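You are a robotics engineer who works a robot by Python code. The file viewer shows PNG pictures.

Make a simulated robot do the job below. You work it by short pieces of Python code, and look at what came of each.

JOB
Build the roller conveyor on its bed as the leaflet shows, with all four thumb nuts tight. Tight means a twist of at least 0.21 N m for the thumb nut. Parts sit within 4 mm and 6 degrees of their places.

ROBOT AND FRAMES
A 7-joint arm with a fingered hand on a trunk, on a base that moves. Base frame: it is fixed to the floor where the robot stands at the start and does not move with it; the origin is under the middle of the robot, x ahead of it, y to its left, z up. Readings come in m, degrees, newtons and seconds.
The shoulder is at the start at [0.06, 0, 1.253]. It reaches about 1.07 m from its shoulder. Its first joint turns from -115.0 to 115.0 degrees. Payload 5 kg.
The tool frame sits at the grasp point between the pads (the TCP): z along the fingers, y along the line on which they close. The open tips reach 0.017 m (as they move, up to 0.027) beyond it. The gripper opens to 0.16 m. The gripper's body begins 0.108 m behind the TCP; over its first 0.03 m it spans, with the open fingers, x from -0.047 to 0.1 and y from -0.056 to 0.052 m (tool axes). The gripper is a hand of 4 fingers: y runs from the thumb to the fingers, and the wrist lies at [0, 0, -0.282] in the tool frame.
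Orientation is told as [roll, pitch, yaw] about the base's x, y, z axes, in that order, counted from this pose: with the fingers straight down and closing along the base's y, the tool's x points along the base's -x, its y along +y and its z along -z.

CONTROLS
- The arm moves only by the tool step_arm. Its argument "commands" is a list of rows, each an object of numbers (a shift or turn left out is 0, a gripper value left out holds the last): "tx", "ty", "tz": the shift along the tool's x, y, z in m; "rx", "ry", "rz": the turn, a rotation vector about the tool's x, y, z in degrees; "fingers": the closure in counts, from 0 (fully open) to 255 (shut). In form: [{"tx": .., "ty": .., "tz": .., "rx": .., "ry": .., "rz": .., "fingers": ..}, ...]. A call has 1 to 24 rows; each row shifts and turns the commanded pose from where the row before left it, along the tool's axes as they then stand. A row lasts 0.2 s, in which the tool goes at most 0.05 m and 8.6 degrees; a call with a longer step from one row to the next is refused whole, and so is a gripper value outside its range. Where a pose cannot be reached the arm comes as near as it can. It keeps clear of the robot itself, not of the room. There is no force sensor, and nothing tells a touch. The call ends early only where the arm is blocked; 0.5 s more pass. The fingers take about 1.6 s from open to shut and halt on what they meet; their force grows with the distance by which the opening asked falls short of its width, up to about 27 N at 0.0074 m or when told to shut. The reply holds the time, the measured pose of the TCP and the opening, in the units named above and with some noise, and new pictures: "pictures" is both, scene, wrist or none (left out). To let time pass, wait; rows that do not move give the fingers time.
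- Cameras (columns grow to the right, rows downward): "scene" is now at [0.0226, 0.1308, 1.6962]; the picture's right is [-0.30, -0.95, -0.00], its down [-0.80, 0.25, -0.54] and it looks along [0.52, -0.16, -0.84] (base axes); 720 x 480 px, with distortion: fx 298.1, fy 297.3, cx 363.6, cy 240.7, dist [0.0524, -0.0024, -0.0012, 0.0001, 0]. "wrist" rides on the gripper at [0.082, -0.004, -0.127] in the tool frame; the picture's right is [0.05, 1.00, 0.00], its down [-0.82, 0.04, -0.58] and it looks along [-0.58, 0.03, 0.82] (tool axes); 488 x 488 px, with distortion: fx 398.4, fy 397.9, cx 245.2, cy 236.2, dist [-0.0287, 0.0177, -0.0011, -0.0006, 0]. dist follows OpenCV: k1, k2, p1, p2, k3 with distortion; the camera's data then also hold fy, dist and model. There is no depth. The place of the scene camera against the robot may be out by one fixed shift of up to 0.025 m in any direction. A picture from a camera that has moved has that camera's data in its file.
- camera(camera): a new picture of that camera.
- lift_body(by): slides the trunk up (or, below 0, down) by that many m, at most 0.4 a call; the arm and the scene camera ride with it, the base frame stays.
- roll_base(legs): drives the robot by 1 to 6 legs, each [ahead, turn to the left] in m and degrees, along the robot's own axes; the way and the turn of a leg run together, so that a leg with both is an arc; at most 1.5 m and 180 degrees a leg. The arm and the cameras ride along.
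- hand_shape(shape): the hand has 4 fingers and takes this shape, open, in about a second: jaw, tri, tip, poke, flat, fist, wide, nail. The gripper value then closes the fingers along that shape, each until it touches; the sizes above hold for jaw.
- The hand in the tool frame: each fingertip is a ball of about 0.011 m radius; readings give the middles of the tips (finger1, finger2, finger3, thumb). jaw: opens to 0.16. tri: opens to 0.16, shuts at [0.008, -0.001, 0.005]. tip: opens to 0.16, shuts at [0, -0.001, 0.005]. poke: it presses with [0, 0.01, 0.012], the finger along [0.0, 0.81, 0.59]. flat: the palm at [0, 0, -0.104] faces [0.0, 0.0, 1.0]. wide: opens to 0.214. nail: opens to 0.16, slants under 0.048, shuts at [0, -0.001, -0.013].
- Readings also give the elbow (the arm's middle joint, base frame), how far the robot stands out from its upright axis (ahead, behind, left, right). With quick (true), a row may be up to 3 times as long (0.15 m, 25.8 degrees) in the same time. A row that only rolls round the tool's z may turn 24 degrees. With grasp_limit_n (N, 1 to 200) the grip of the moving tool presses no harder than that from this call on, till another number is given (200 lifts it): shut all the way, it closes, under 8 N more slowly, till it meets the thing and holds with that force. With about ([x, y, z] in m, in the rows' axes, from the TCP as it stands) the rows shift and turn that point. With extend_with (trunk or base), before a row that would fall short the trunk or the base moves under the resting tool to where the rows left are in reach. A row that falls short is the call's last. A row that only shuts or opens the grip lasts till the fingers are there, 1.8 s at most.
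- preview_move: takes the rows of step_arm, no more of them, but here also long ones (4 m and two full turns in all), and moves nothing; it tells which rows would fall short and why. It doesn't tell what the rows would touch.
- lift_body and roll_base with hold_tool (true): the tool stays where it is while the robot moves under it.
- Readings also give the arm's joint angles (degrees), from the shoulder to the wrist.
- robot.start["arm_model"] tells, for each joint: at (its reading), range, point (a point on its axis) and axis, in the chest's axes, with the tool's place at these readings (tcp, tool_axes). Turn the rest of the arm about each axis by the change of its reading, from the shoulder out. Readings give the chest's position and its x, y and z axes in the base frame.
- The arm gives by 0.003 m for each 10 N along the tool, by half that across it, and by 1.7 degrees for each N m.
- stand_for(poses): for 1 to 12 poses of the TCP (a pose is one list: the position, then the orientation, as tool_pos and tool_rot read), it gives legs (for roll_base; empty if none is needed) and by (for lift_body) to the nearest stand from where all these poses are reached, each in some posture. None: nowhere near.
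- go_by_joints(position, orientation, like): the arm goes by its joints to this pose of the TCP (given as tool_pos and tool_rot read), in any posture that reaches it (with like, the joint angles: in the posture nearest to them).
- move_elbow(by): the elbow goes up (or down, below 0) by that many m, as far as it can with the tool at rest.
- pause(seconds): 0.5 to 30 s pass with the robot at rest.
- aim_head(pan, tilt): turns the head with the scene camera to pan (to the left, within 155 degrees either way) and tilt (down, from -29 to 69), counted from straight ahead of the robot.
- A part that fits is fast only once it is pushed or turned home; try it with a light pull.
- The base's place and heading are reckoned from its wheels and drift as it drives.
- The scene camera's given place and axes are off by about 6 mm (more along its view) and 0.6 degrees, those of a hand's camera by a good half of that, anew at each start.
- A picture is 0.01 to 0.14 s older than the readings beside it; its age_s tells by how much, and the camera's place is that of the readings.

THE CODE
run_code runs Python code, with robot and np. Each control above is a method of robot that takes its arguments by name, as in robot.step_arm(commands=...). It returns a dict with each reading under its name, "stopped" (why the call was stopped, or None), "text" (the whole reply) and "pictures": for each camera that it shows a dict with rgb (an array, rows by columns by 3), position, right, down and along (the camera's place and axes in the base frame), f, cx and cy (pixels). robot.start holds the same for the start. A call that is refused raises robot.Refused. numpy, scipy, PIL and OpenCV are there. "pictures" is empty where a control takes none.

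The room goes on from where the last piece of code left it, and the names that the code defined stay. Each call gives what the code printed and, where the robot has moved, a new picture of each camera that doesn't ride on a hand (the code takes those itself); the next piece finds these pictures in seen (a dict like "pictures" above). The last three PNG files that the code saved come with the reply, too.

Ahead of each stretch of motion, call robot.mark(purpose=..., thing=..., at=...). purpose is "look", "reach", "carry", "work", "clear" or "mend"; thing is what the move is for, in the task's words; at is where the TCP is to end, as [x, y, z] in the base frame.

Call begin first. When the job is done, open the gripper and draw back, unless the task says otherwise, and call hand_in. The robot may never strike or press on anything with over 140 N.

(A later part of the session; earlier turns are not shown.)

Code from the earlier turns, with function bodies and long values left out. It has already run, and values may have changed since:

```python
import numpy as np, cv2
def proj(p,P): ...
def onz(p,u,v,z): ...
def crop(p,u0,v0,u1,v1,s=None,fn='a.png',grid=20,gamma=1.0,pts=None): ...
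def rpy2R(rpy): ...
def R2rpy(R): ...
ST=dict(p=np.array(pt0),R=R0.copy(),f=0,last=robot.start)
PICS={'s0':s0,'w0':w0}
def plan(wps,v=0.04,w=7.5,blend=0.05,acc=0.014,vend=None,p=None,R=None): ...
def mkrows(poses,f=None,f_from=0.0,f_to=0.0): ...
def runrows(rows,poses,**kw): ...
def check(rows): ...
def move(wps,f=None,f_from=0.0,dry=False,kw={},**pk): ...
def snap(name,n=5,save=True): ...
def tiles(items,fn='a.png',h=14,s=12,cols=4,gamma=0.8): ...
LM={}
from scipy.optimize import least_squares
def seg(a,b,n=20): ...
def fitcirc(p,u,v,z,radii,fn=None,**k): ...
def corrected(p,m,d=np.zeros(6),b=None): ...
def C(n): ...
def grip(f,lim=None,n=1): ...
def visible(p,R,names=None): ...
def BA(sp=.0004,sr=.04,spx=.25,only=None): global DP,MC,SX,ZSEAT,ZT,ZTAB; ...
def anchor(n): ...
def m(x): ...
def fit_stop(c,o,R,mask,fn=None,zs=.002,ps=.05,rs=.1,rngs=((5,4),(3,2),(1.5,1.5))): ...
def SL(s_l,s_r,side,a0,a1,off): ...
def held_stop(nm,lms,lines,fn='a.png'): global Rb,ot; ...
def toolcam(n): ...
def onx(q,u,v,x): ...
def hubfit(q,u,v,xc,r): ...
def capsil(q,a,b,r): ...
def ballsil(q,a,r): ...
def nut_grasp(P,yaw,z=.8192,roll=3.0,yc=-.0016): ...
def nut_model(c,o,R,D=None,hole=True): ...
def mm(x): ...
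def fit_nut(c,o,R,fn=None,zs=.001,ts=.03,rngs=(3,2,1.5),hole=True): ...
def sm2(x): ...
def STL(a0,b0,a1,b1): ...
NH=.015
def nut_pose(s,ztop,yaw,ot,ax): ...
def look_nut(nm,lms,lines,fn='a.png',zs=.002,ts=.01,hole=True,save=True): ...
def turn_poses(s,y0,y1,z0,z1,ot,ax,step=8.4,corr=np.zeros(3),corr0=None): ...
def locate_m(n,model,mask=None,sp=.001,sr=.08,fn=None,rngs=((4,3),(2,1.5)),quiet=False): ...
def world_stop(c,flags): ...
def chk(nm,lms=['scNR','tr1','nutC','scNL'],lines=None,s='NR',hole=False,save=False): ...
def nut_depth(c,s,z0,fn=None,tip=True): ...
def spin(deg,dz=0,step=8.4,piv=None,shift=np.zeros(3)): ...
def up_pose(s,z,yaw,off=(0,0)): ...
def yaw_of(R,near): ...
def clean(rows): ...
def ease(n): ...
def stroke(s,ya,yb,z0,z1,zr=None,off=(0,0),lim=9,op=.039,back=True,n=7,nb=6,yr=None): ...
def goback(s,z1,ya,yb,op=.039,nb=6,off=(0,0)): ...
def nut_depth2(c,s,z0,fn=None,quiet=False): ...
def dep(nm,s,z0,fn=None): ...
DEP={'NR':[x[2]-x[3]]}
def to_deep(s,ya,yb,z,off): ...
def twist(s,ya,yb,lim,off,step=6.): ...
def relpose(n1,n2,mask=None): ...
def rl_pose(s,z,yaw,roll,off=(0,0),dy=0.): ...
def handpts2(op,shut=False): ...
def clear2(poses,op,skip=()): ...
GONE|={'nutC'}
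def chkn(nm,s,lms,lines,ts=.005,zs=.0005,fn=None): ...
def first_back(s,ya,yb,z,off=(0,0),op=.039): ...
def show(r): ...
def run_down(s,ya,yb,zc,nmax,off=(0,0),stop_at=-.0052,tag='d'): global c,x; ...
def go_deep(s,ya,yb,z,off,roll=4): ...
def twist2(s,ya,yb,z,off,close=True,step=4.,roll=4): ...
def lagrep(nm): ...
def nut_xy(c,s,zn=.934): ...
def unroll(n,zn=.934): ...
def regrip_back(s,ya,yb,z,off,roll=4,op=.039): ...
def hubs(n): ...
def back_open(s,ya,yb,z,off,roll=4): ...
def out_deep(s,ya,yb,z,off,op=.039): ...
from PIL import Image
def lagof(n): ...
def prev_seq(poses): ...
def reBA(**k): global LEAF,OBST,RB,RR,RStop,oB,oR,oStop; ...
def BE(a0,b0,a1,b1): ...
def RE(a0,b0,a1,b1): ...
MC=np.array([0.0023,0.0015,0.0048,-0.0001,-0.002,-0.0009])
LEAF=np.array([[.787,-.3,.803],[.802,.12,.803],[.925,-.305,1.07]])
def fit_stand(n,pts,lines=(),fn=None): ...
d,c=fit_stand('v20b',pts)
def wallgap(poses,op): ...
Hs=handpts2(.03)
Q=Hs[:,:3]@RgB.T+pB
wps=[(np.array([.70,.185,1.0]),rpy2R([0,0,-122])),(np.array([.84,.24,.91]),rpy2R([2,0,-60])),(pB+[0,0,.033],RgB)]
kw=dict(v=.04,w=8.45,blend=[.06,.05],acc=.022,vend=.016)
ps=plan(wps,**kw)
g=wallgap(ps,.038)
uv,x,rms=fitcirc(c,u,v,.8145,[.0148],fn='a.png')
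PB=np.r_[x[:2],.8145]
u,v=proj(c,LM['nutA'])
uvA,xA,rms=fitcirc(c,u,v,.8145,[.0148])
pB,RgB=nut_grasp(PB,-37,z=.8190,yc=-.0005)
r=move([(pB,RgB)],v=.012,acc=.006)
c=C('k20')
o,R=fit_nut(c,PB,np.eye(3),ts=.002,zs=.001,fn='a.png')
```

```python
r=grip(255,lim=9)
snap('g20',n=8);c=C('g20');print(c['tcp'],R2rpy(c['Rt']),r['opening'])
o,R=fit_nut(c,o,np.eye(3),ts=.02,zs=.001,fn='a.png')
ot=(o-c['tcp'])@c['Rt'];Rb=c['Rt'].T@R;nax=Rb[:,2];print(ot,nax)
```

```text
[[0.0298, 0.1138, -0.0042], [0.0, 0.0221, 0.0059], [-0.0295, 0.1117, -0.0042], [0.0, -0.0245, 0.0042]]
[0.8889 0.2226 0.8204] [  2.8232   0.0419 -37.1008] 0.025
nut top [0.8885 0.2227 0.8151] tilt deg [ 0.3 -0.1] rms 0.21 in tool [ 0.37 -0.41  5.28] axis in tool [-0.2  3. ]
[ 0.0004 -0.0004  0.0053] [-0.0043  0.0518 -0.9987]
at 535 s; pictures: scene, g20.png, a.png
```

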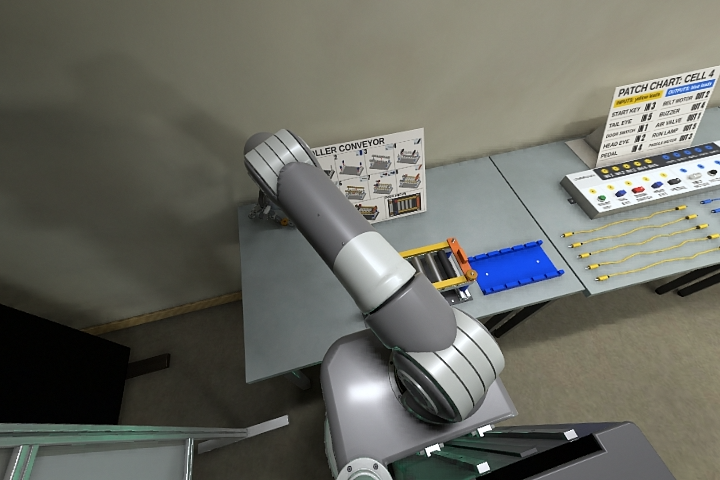

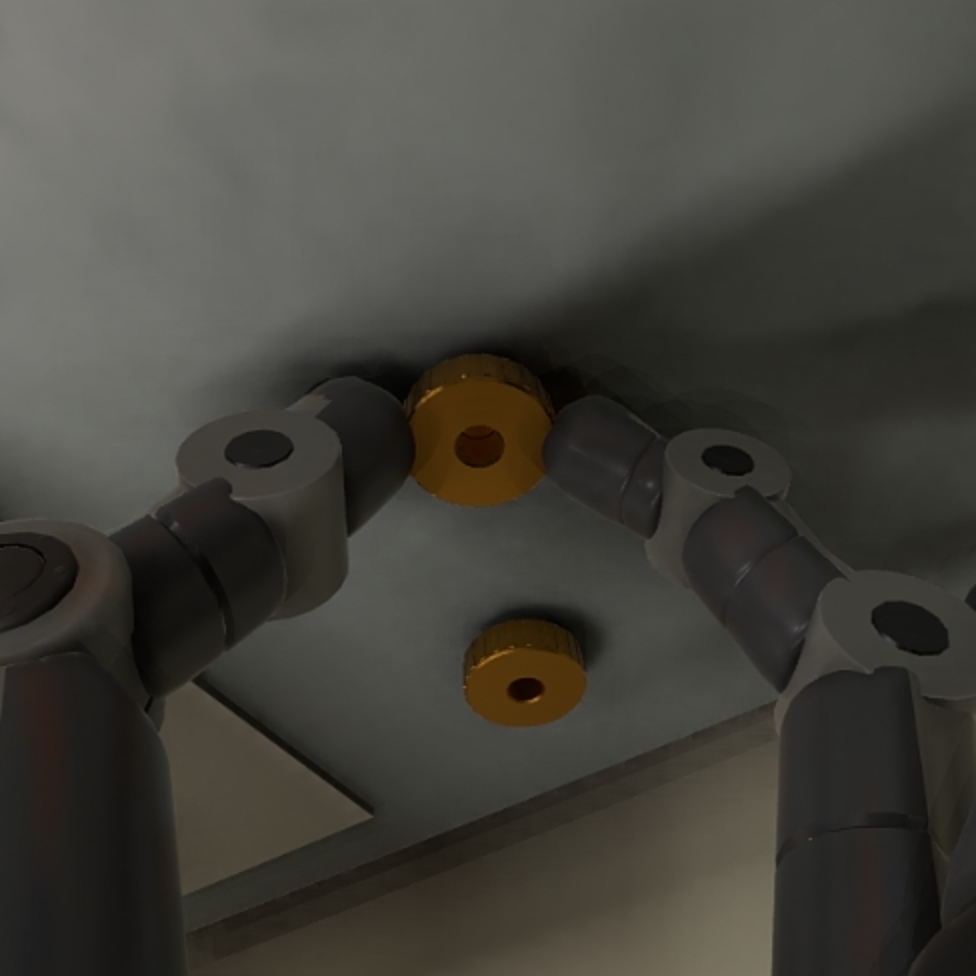

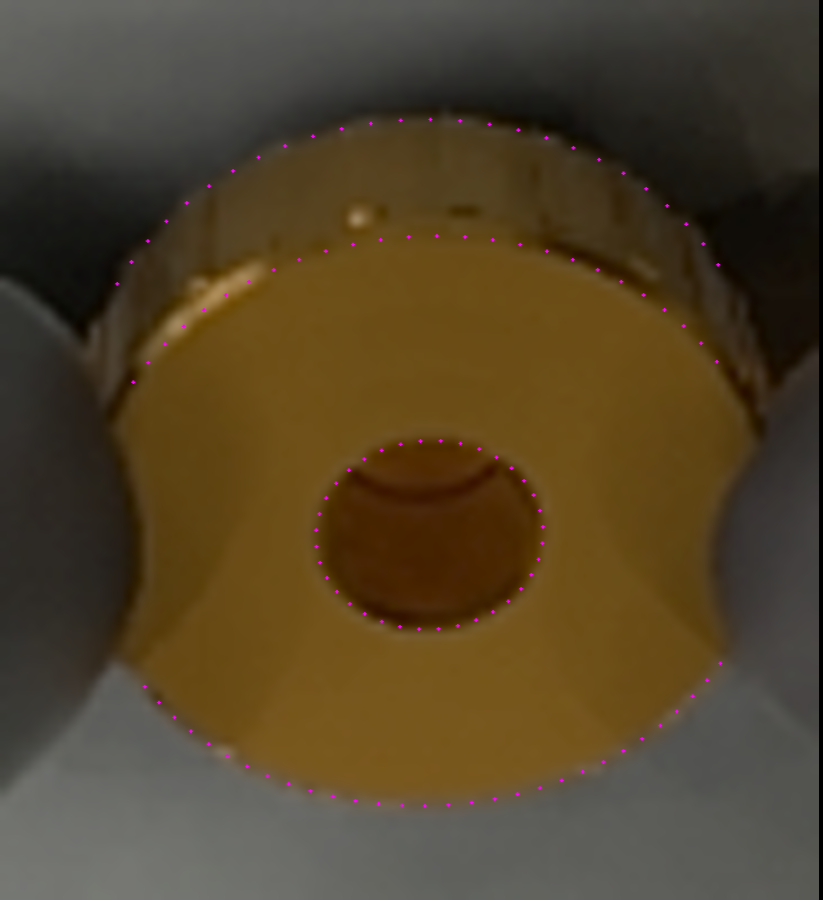

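```python
GONE.add('nutB')
pH,RH=nut_pose('FL',ZT+.015+.030,-37,ot,nax)
robot.mark(purpose='carry',thing='thumb nut',at=[float(a) for a in nut_pose('FL',ZT,-37,ot,nax)[0]])
wps=[(ST['p']+[-.003,.002,.05],None),(np.array([.77,.215,.96]),RH),(pH+[.025,.035,.022],RH),(pH,RH)]
kw=dict(v=.04,acc=.007,vend=.008,blend=[.03,.08,.025])
ps=plan(wps,**kw);g=wallgap(ps,.027);print(len(ps),g,clear2(ps,.027))
assert len(ps)<=24 and g['leaf']>.025
r=move(wps,**kw)
snap('h20',n=8);c=C('h20');print(c['tcp'],R2rpy(c['Rt']),r['opening']);print(visible(c['tcp'],c['Rt']))
o,R=fit_nut(c,c['tcp']+c['Rt']@ot,c['Rt']@Rb,ts=.02,zs=.001,fn='a.png')
crop(c,100,40,400,340,fn='b.png',pts=[proj(c,LM['FL'])]+[proj(c,q) for ab in (RE(-.014,-.013,.04,-.013),RE(-.014,.013,.04,.013),RE(-.014,-.013,-.014,.013)) for q in seg(*ab,8)[0]])
```

```text
18 {'wall': np.float64(0.039), 'leaf': np.float64(0.035)} {'NR': 0.269, 'NL': 0.102, 'FR': 0.253, 'FL': 0.033, 'leaf': 0.035, 'stop': 0.2354, 'fin': 0.2327, 'redP': 0.0485, 'redC': 0.026, 'bluP': 0.1008, 'bluC': 0.0926, 'conv': 0.0536, 'bed': 0.1331}
[0.58   0.0149 0.9879] [  2.7855  -0.1287 -37.1247] 0.0251
['scFL', 'nutC', 'stR', 'y2R', 'y1R', 'rdH', 'blH']
nut top [0.5797 0.0149 0.9823] tilt deg [-2.1  0.2] rms 0.27 in tool [ 0.18 -0.49  5.6 ] axis in tool [1.7 1.6]
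at 539 s; pictures: scene, h20.png, a.png, b.png
```

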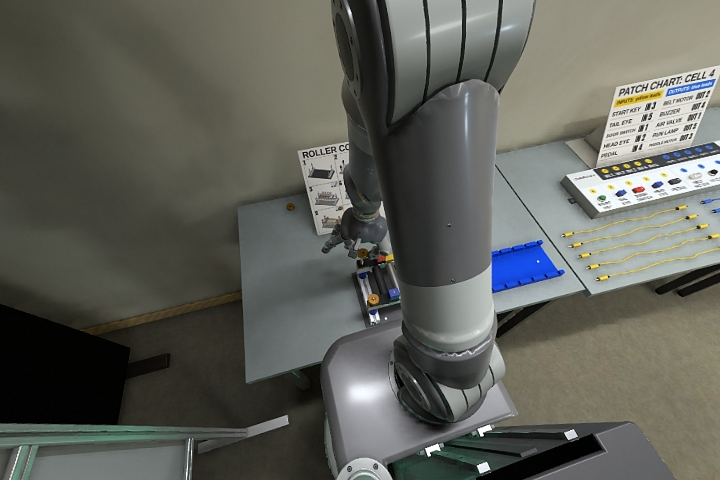

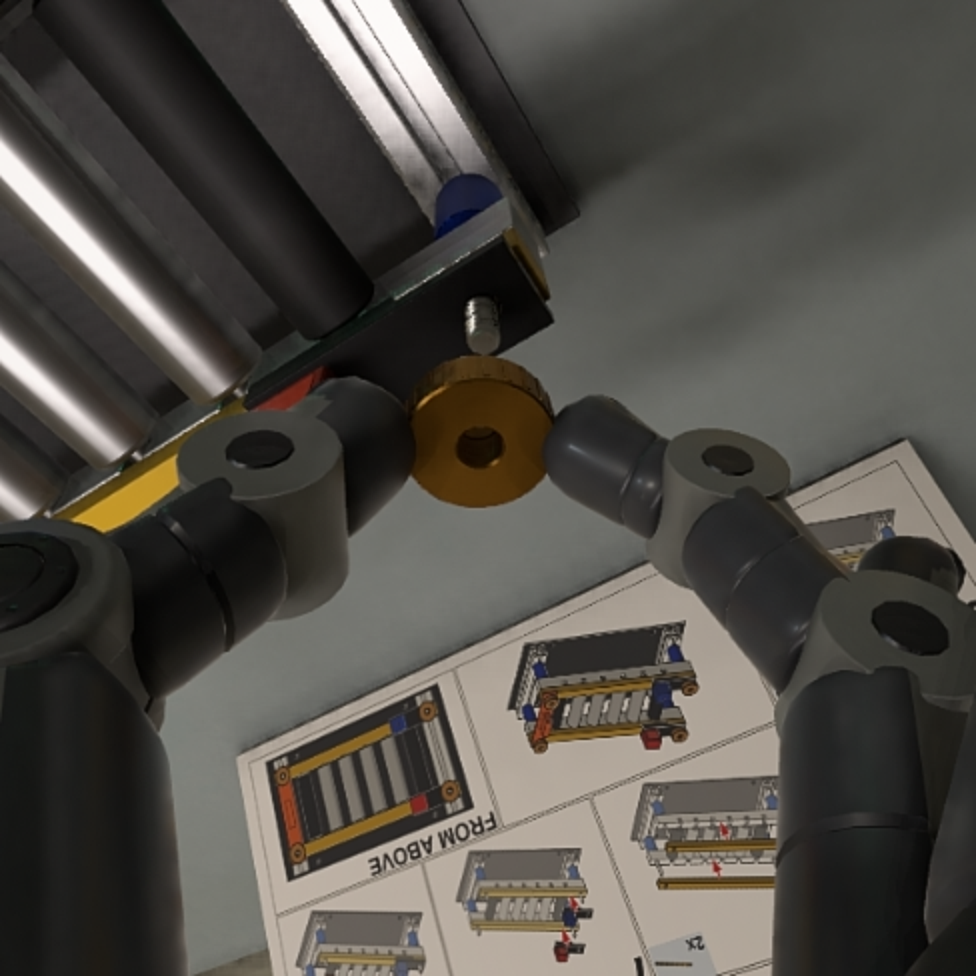

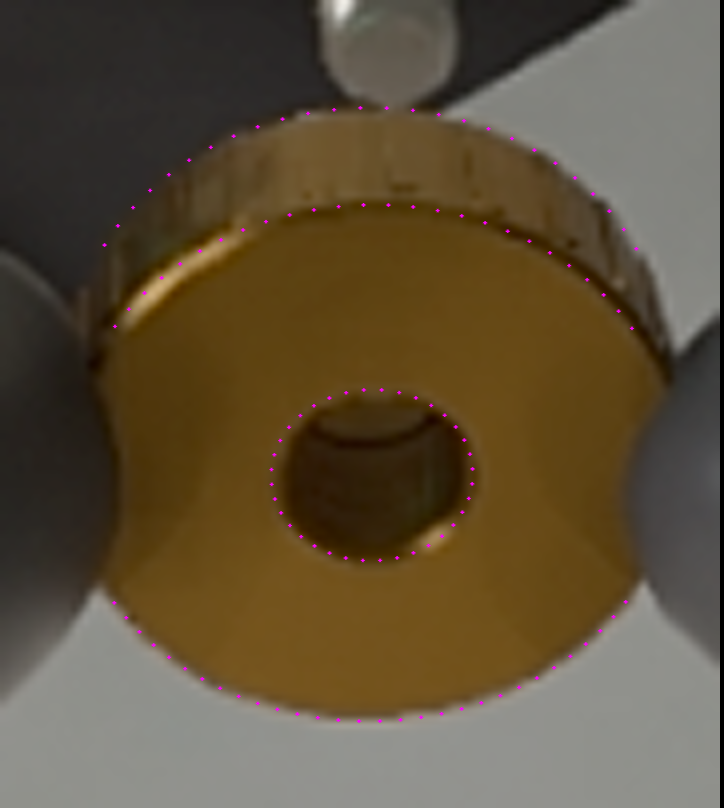

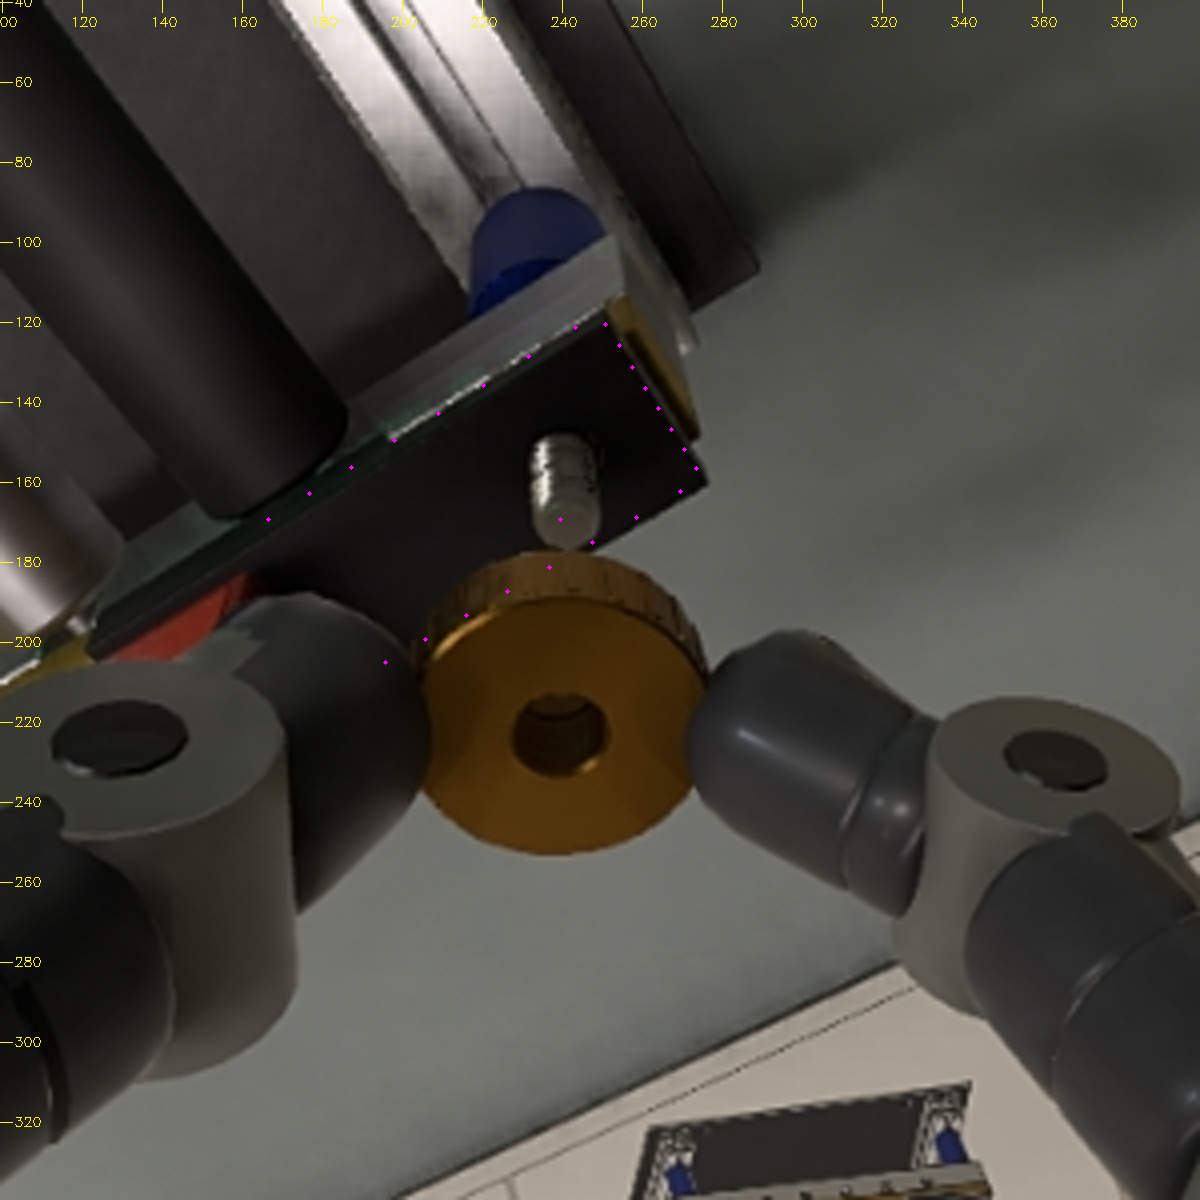

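```python
c=C('h20')
uv,x,rms=fitcirc(c,241.5,170.5,ZT,[.0031],fn='a.png');print(uv,x,rms,(x[:2]-LM['FL'][:2])*1e3)
tiles([(c,241.5,168,'FL',[uv,proj(c,LM['FL'])])],fn='b.png',h=16,s=24)
for ts in(.005,.02,.1):fit_nut(c,c['tcp']+c['Rt']@ot,c['Rt']@Rb,ts=ts,zs=.0005)
g=C('g20');A=np.hstack([cv2.resize(q['rgb'][165:265,190:290],None,fx=6,fy=6,interpolation=cv2.INTER_CUBIC) for q in(g,c)]);Image.fromarray(((A/255.)**.7*255).astype(np.uint8)).save('c.png')
```

```text
[241.342  168.8649] [0.5804 0.0177 0.0041] 0.20555058716326693 [0.1987 0.8105]
nut top [0.5796 0.015  0.9827] tilt deg [-0.8  0.1] rms 0.32 in tool [ 0.33 -0.45  5.24] axis in tool [0.6 2.4]
nut top [0.5796 0.0149 0.9825] tilt deg [-2.   0.1] rms 0.27 in tool [ 0.26 -0.5   5.46] axis in tool [1.5 1.7]
nut top [0.5797 0.0149 0.9824] tilt deg [-2.3  0.2] rms 0.25 in tool [ 0.23 -0.49  5.54] axis in tool [1.8 1.5]
at 539 s; pictures: a.png, b.png, c.png
```

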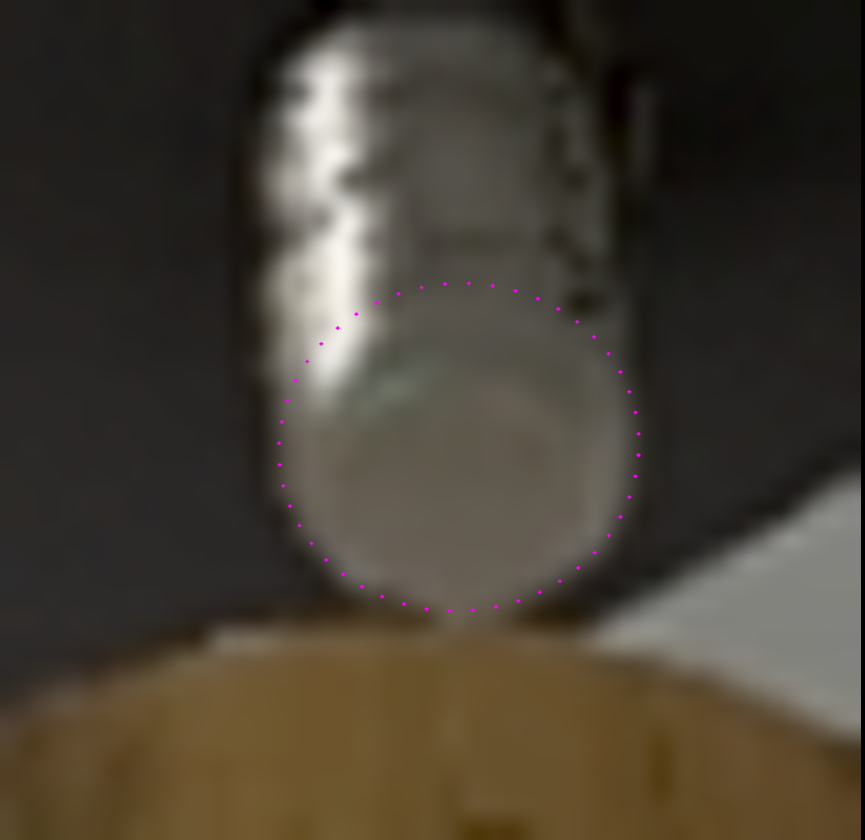

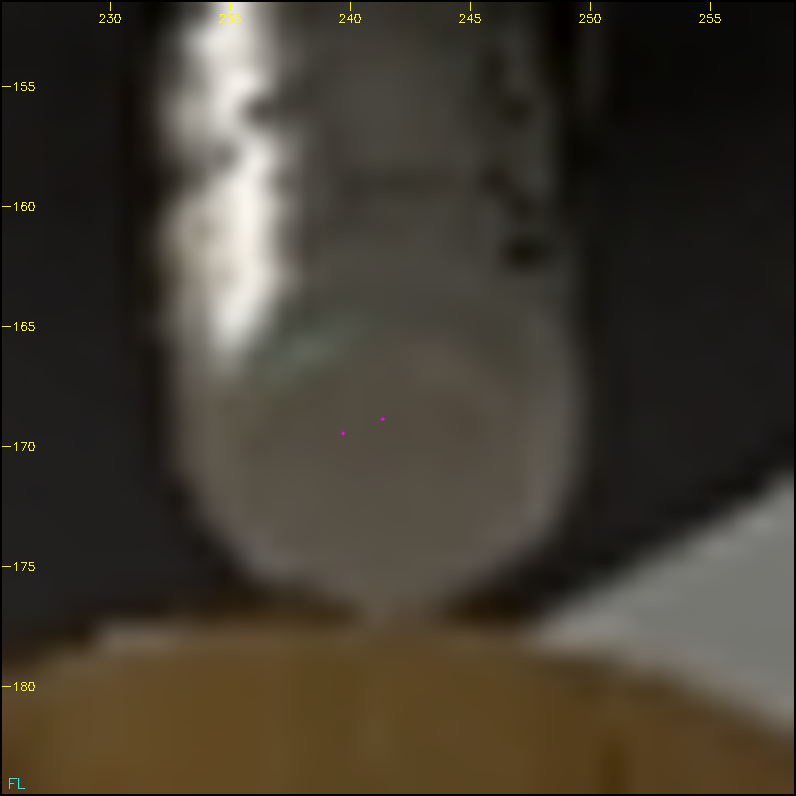

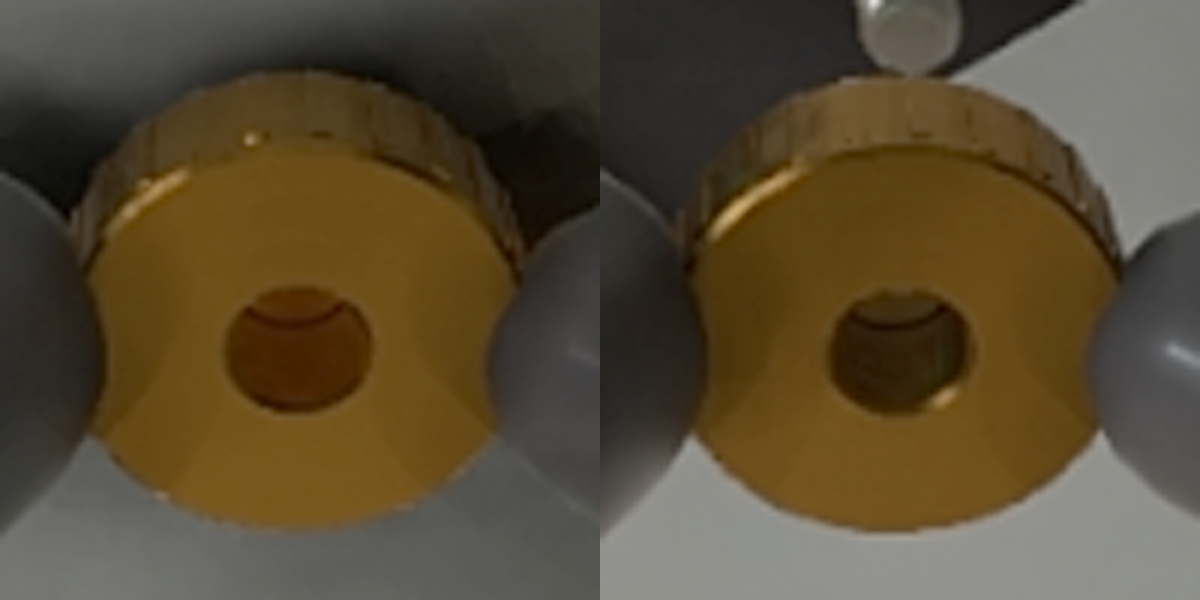

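```python
def track(n0,n1,feats,h=11,fn=None,sp=.001,sr=.06):
    """pose of picture n1 from patches of picture n0; feats: (u,v,z) in n0"""
    c0=C(n0);d=np.zeros(6);g0=np.log(c0['rgb'].astype(np.float32).mean(2)+8);g1=np.log(PICS[n1]['rgb'].astype(np.float32).mean(2)+8)
    for it in range(3):
        c1=corrected(PICS[n1],MC,d);O=[]
        for u,v,z in feats:
            P=onz(c0,u,v,z);uv=proj(c1,P)
            if uv.min()<h+8 or uv.max()>487-h-8:continue
            ui,vi=np.round(uv).astype(int);G=np.array([[onz(c1,ui+a,vi+b,z) for a in(-h,h)] for b in(-h,h)]).reshape(4,3)
            H=cv2.getPerspectiveTransform(np.float32([[0,0],[2*h,0],[0,2*h],[2*h,2*h]]),np.float32(proj(c0,G)))
            T=cv2.warpPerspective(g0,H,(2*h+1,2*h+1),flags=cv2.INTER_CUBIC|cv2.WARP_INVERSE_MAP);m=6
            S_=cv2.matchTemplate(g1[vi-h-m:vi+h+m+1,ui-h-m:ui+h+m+1],T,cv2.TM_CCOEFF_NORMED);S2=cv2.resize(S_,None,fx=11,fy=11,interpolation=cv2.INTER_CUBIC)
            b,a=np.unravel_index(S2.argmax(),S2.shape);O.append((P,uv+[(a-5)/11-m,(b-5)/11-m],float(S2.max())))
        def f(d):
            c=corrected(PICS[n1],MC,d);return np.concatenate([d[:3]/sp,d[3:]/np.radians(sr)]+[(proj(c,P)-w_)/.3*(q>.8) for P,w_,q in O])
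        d=least_squares(f,d,loss='cauchy',f_scale=2,x_scale=1e-3).x
    DP[n1]=d;c=C(n1);print(n1,'tcp',c['tcp'].round(4),'d',(d[:3]*1e3).round(2),np.degrees(d[3:]).round(2),[((proj(c,P)-w_).round(1).tolist(),round(q,2)) for P,w_,q in O])
    if fn:tiles([(c,*w_,'%.2f'%q,[w_]) for P,w_,q in O],fn=fn,h=12,s=10,cols=5)
    return c
c=C('h20');S_=onz(c,241.45,171.0,ZT);print('stud seen at',S_,(S_-LM['FL'])*1e3)
DP['h20']=np.r_[LM['FL']-S_,0,0,0];anchor('h20');c=C('h20')
o,R=fit_nut(c,c['tcp']+c['Rt']@ot,c['Rt']@Rb,ts=.007,zs=.0005)
ot=(o-c['tcp'])@c['Rt'];Rb=c['Rt'].T@R;nax=Rb[:,2]
r=move([nut_pose('FL',ZT+.015+.0025,-37,ot,nax)],v=.012,acc=.005,vend=.003)
snap('j20',n=8,save=False)
FE=[(252,115,.914),(288,107,.8015),(186,143,.897),(235,90,.87),(452,220,.803),(253,100,.905)]
c=track('h20','j20',FE,fn='b.png')
o,R=fit_nut(c,c['tcp']+c['Rt']@ot,c['Rt']@Rb,ts=.005,zs=.0005,hole=True)
print(' stud - nut top',((LM['FL']-o)*1e3).round(2),' bottom',((LM['FL']-o+R[:,2]*NH)*1e3).round(2),'cmd-act',((ST['p']-c['tcp'])*1e3).round(2))
crop(c,140,80,340,280,fn='a.png',pts=[proj(c,q) for ab in (RE(-.014,-.013,.04,-.013),RE(-.014,.013,.04,.013),RE(-.014,-.013,-.014,.013)) for q in seg(*ab,8)[0]])
```

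```text
stud seen at [0.5814 0.0171 0.9376] [ 1.1489  0.2219 -0.0017]
nut top [0.5784 0.0147 0.9826] tilt deg [-1.6  0.2] rms 0.28 in tool [ 0.35 -0.48  5.32] axis in tool [1.3 1.9]
j20 tcp [0.5807 0.0175 0.9607] d [-1.49 -0.57  0.35] [ 0.   -0.02  0.01] [([0.4, -0.3], 0.97), ([0.1, -0.1], 0.99), ([-0.0, -0.1], 0.97), ([-0.7, 1.2], 0.97), ([0.1, 0.1], 0.98), ([-1.9, 2.3], 0.95)]
nut top [0.5801 0.0175 0.9554] tilt deg [-0.2 -0.1] rms 0.32 in tool [ 0.35 -0.46  5.33] axis in tool [1.3 1.9]
 stud - nut top [  0.11  -0.69 -17.73]  bottom [ 0.05 -0.73 -2.73] cmd-act [ 0.13 -0.66 -0.24]
at 540 s; pictures: scene, b.png, a.png
```

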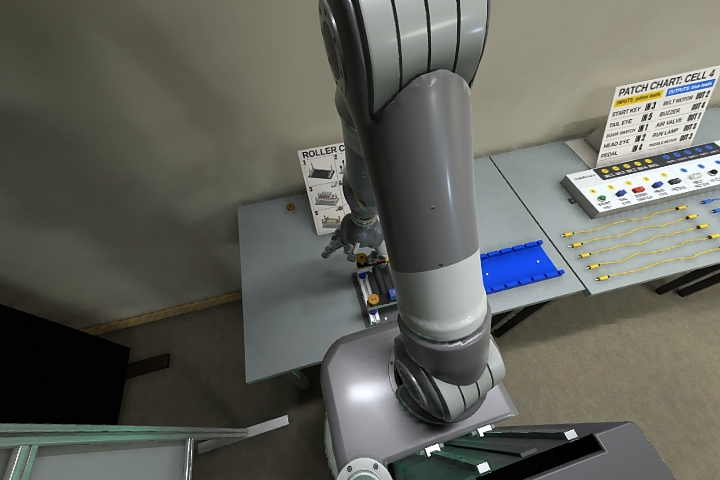

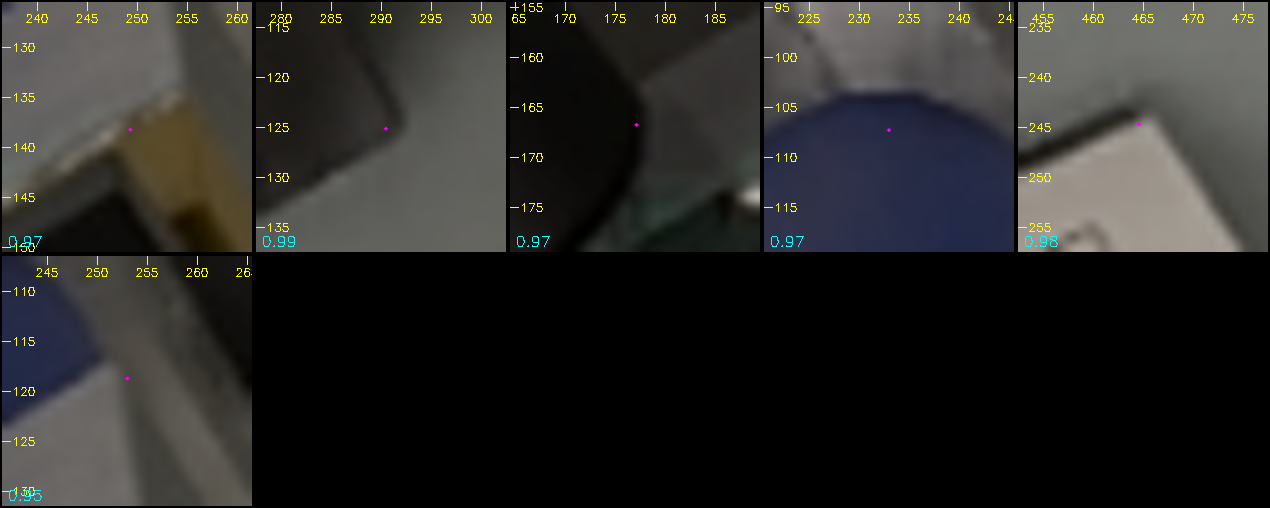

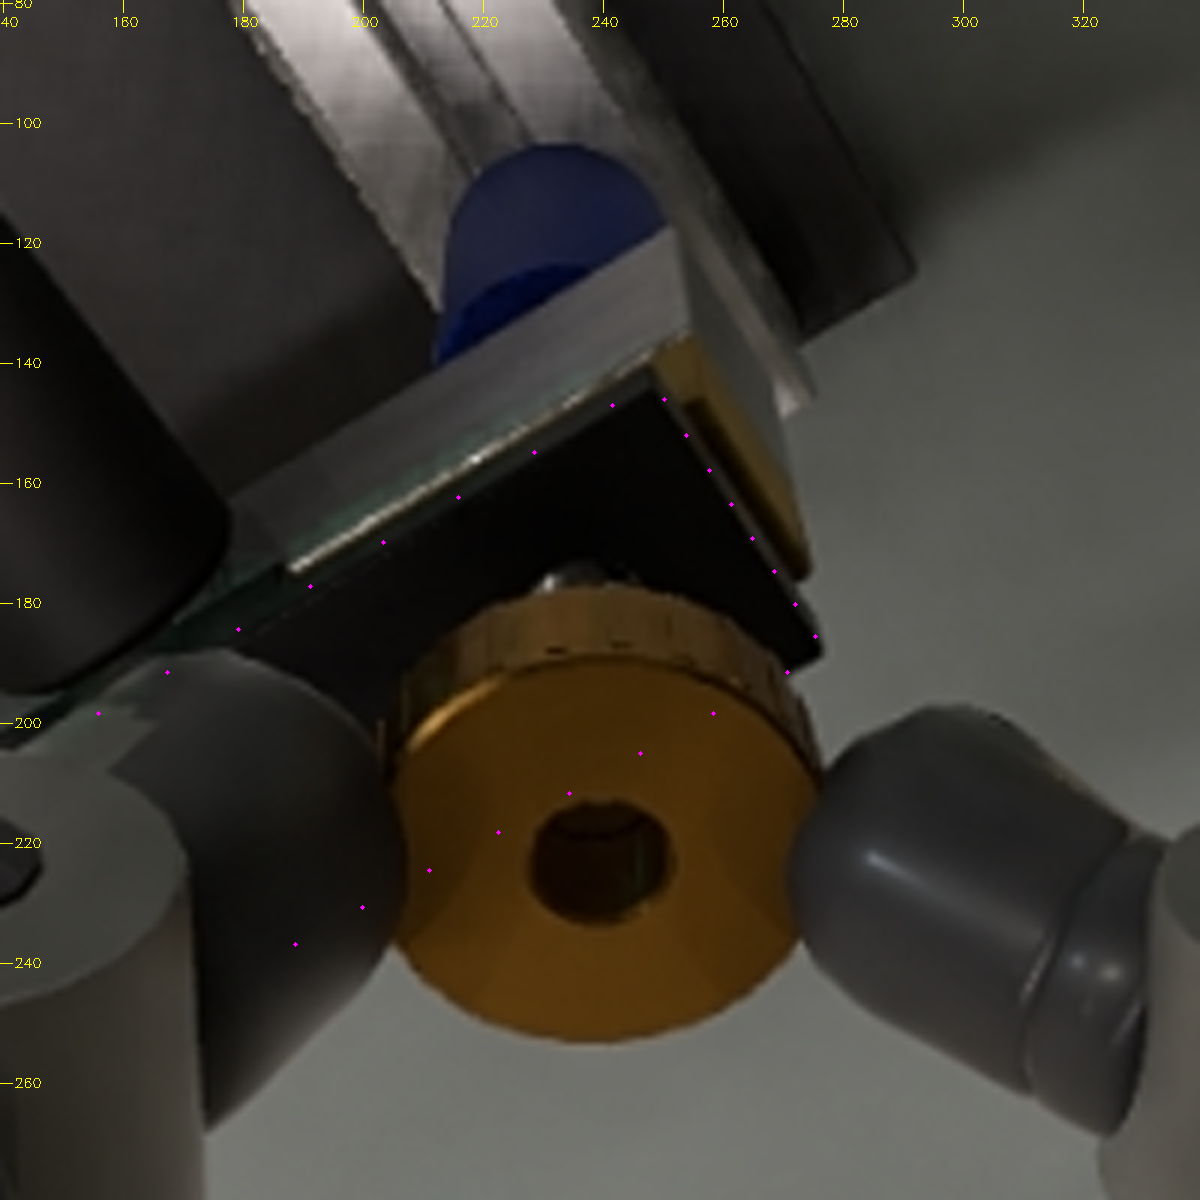

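```python
FE=[(252,115,.914),(288,107,.8015),(186,143,.897),(235,90,.84),(452,220,.803),(253,100,.881)]
c=track('h20','j20',FE);anchor('j20')
r=move([nut_pose('FL',ZT+.015+.001,-37,ot,nax),nut_pose('FL',ZT+.015-.005,-37,ot,nax)],v=.003,acc=.003,blend=.001)
def chk2(nm,n0,s,fn='a.png'):
    snap(nm,n=8,save=False);c=track(n0,nm,FE)
    o,R=fit_nut(c,c['tcp']+c['Rt']@ot,c['Rt']@Rb,ts=.02,zs=.002,hole=False,rngs=(4,3,2,1.5))
    print(' stud - nut top',((LM[s]-o)*1e3).round(2),' bottom',((LM[s]-o+R[:,2]*NH)*1e3).round(2),'cmd-act',((ST['p']-c['tcp'])*1e3).round(2),'open',ST['last']['opening'])
    crop(c,160,130,320,290,fn=fn,gamma=.7);return c,o,R
c,o,R=chk2('j20b','h20','FL')
```

```text
j20 tcp [0.5807 0.0175 0.9607] d [-1.43 -0.51  0.32] [-0.01 -0.02 -0.01] [([0.3, -0.3], 0.97), ([0.0, -0.1], 0.99), ([-0.3, -0.1], 0.97), ([0.1, 0.3], 0.97), ([0.0, 0.0], 0.98), ([-1.5, 1.1], 0.95)]
j20b tcp [0.582  0.0164 0.953 ] d [-1.62 -0.28  0.14] [-0.02  0.    0.  ] [([0.5, -0.4], 0.95), ([0.1, -0.2], 1.0), ([-0.2, -0.0], 0.96), ([-0.1, 0.3], 0.97), ([-1.7, 1.3], 0.95)]
nut top [0.5814 0.0164 0.9476] tilt deg [ 4.4 -3.1] rms 0.21 in tool [ 0.36 -0.51  5.35] axis in tool [-4.4  1.8]
 stud - nut top [-1.18  0.47 -9.99]  bottom [-0.02 -0.36  4.94] cmd-act [-1.2   0.42 -0.02] open 0.0251
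at 542 s; pictures: scene, a.png
```

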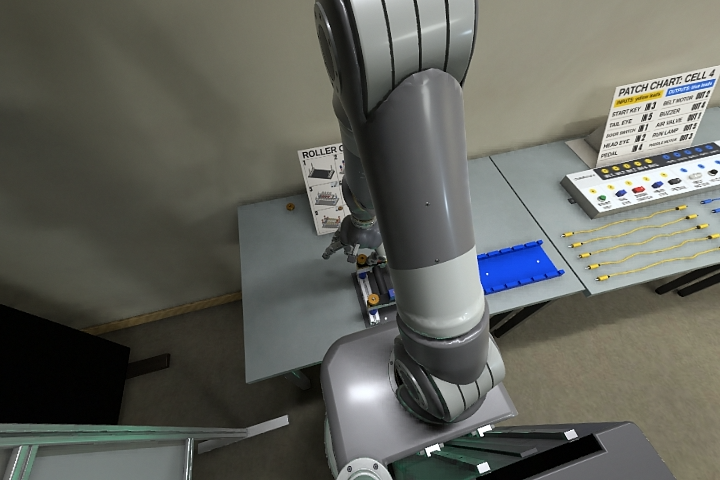

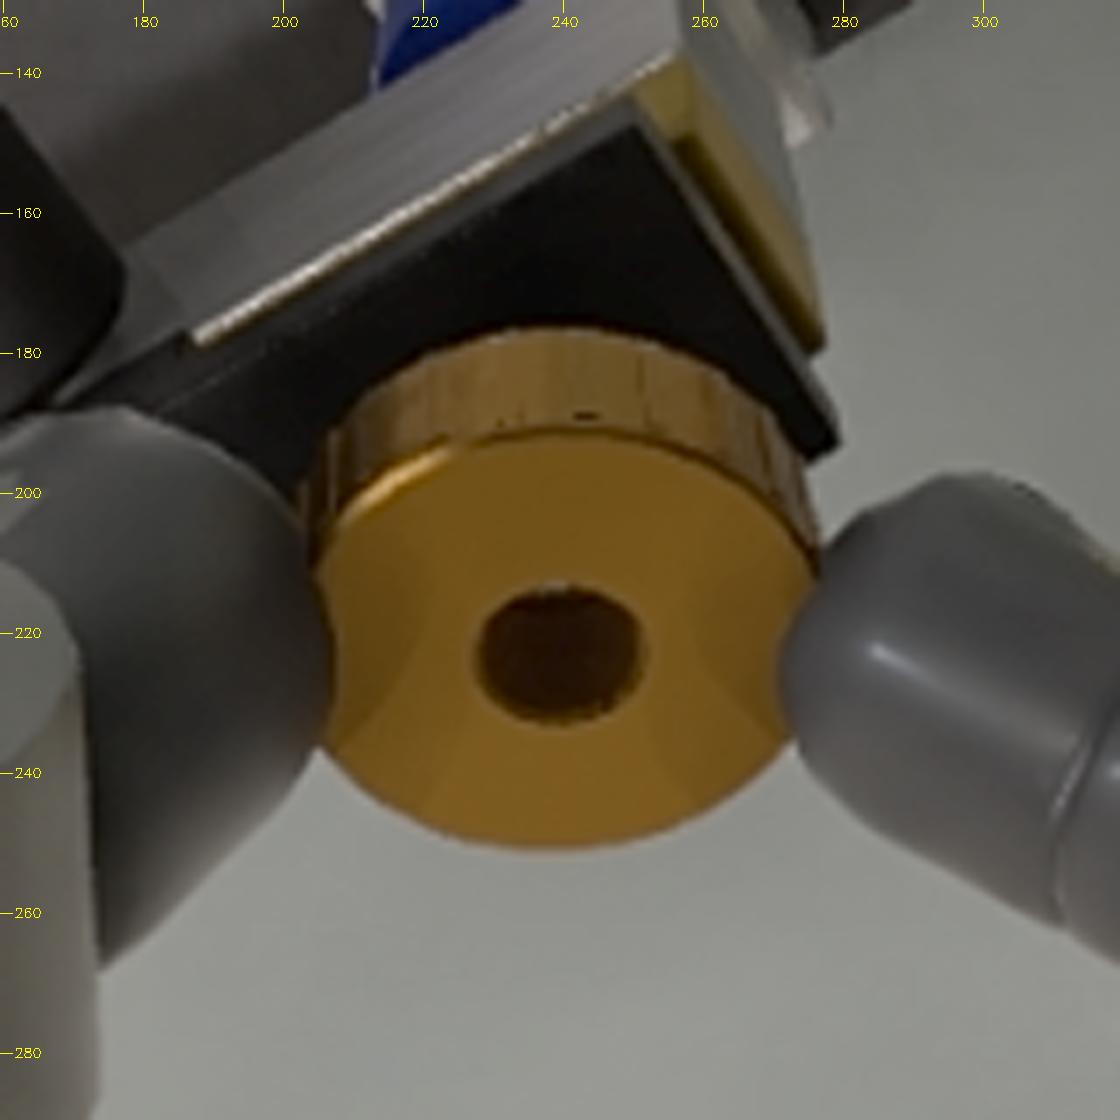

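```python
anchor('j20b')
r=move([nut_pose('FL',ZT+.008,-37,ot,nax),nut_pose('FL',.9372,-37,ot,nax)],v=.003,acc=.003,blend=.001)
c,o,R=chk2('j20c','h20','FL')
x=nut_depth(c,'FL',o[2],fn='b.png');print(r['joints allow a turn about the tool\'s z of'])
```

```text
j20c tcp [0.5806 0.0167 0.9446] d [-1.46 -0.68  0.82] [-0.02  0.    0.01] [([0.7, -0.6], 0.95), ([0.2, -0.3], 1.0), ([-0.2, 3.6], 0.83), ([-0.2, 0.3], 0.91), ([-1.8, 1.6], 0.95)]
nut top [0.5797 0.0167 0.9402] tilt deg [-2.4 -0.8] rms 0.24 in tool [ 0.6  -0.68  4.42] axis in tool [ 2.7 -0. ]
 stud - nut top [ 0.52  0.15 -2.55]  bottom [-0.12 -0.06 12.44] cmd-act [ 0.21  0.11 -2.07] open 0.0255
nut top over tip mm 1.5 axis off mm [ 0.22 -0.31] rms 0.19
[320.0, -160.0]
at 543 s; pictures: scene, a.png, b.png
```

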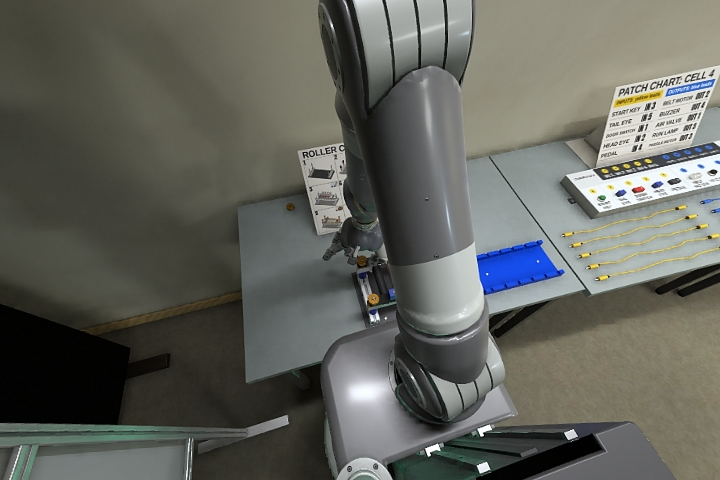

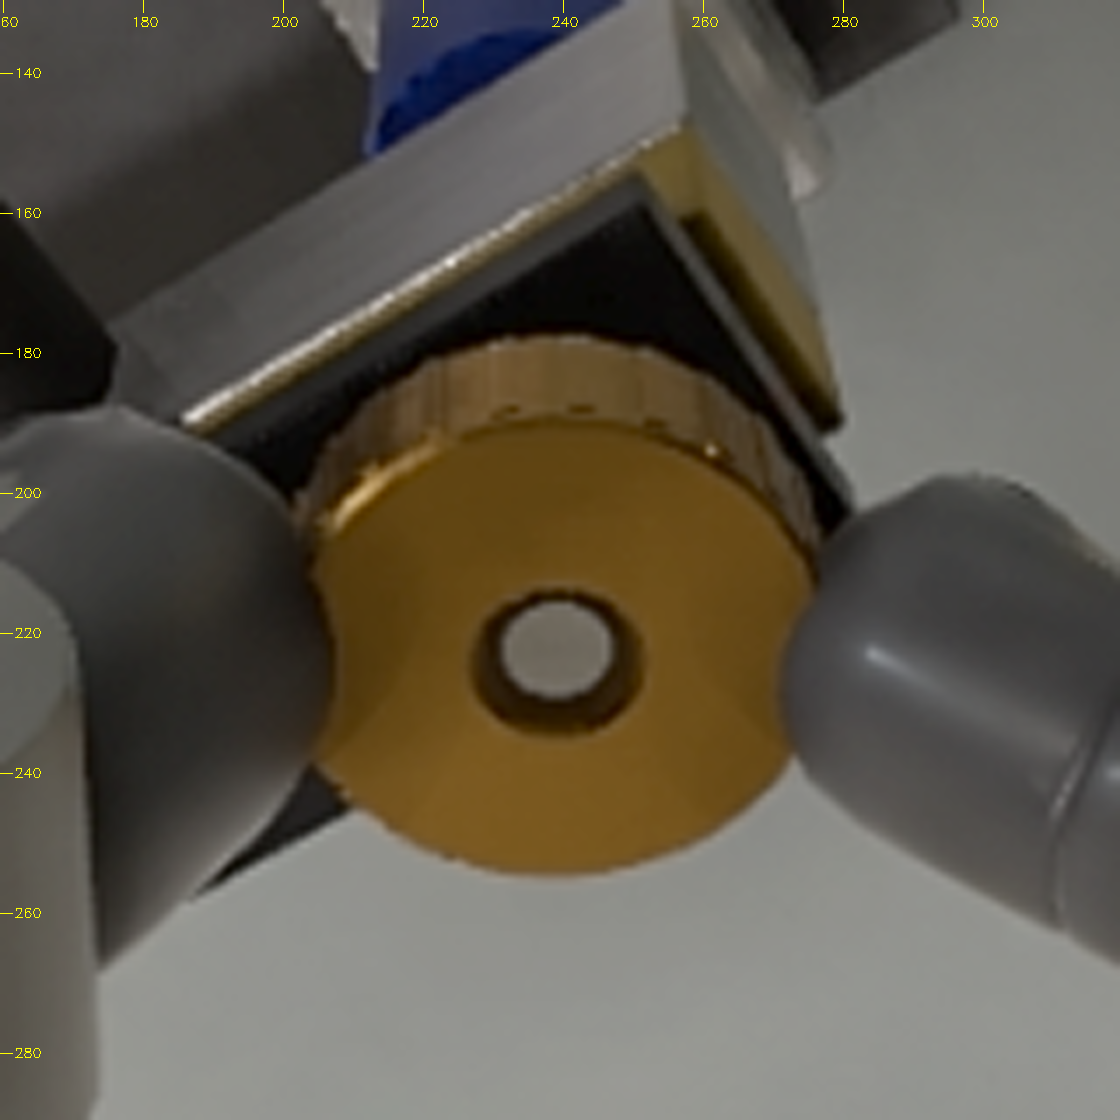

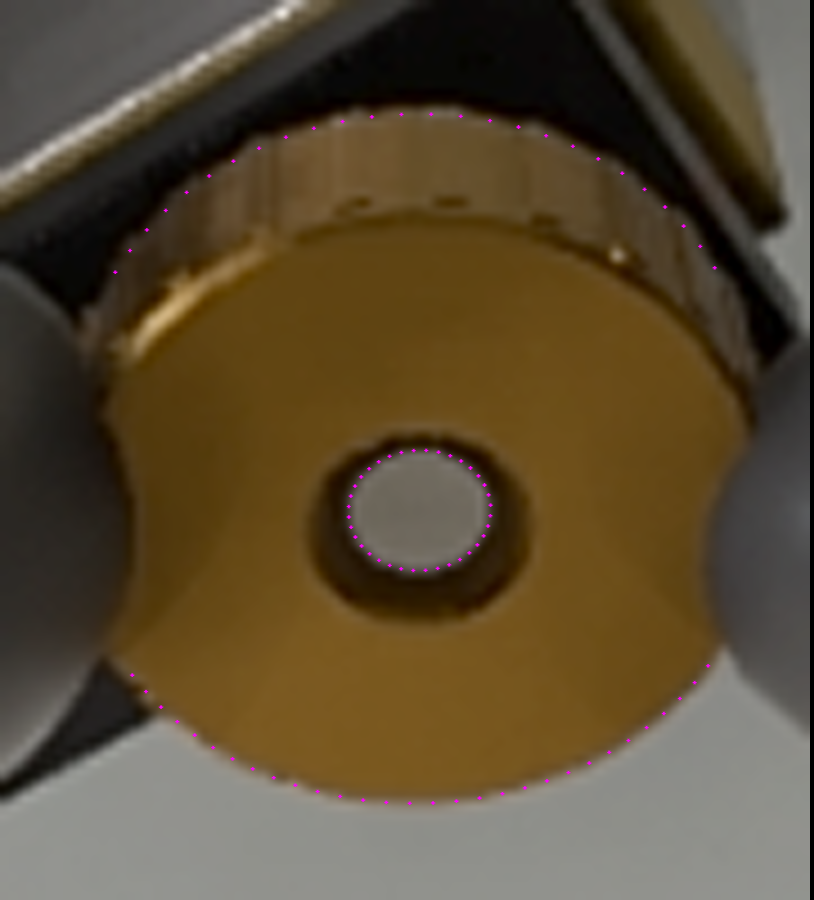

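```python
robot.mark(purpose='work',thing='thumb nut',at=[float(LM['FL'][0]),float(LM['FL'][1]),0.940])
ps=spin(-110,-.0004);print(clear2(ps,.027,skip=('FL',)),clear2([up_pose('FL',.9395,y_) for y_ in np.linspace(-37,-148,14)],.039,skip=('FL',)))
rows=mkrows(ps);t=check(rows);assert t.startswith('every'),t
r=runrows(rows,ps)
c,x=dep('t20a','FL',ZT+.0012,fn='b.png')
off=(0,0)
r=first_back('FL',-147,-37,.9412,off)
c,x=dep('d20a','FL',ZT+.0012,fn='a.png');DEP['FL']=[x[2]-x[3]];print(c['tcp'],r['opening'])
```

```text
{'NR': 0.224, 'NL': 0.074, 'FR': 0.161, 'leaf': 0.139, 'stop': 0.1513, 'fin': 0.1732, 'redP': 0.0041, 'redC': 0.004, 'bluP': 0.0679, 'bluC': 0.0556, 'conv': 0.0083, 'bed': 0.0878} {'NR': 0.222, 'NL': 0.072, 'FR': 0.16, 'leaf': 0.136, 'stop': 0.1493, 'fin': 0.1718, 'redP': 0.0025, 'redC': 0.003, 'bluP': 0.0639, 'bluC': 0.0539, 'conv': 0.0065, 'bed': 0.086}
nut top over tip mm 1.03 axis off mm [0.71 0.09] rms 0.19
  nut in tool [-0.17 -0.13  4.75] cmd-act [-0.95 -0.64 -1.32]
nut top over tip mm 1.0 axis off mm [1.46 1.24] rms 0.12
  nut in tool [-0.41 -0.54  1.94] cmd-act [-1.45 -1.9   0.62]
[0.5817 0.0187 0.9406] 0.0397
at 549 s; pictures: scene, b.png, a.png
```

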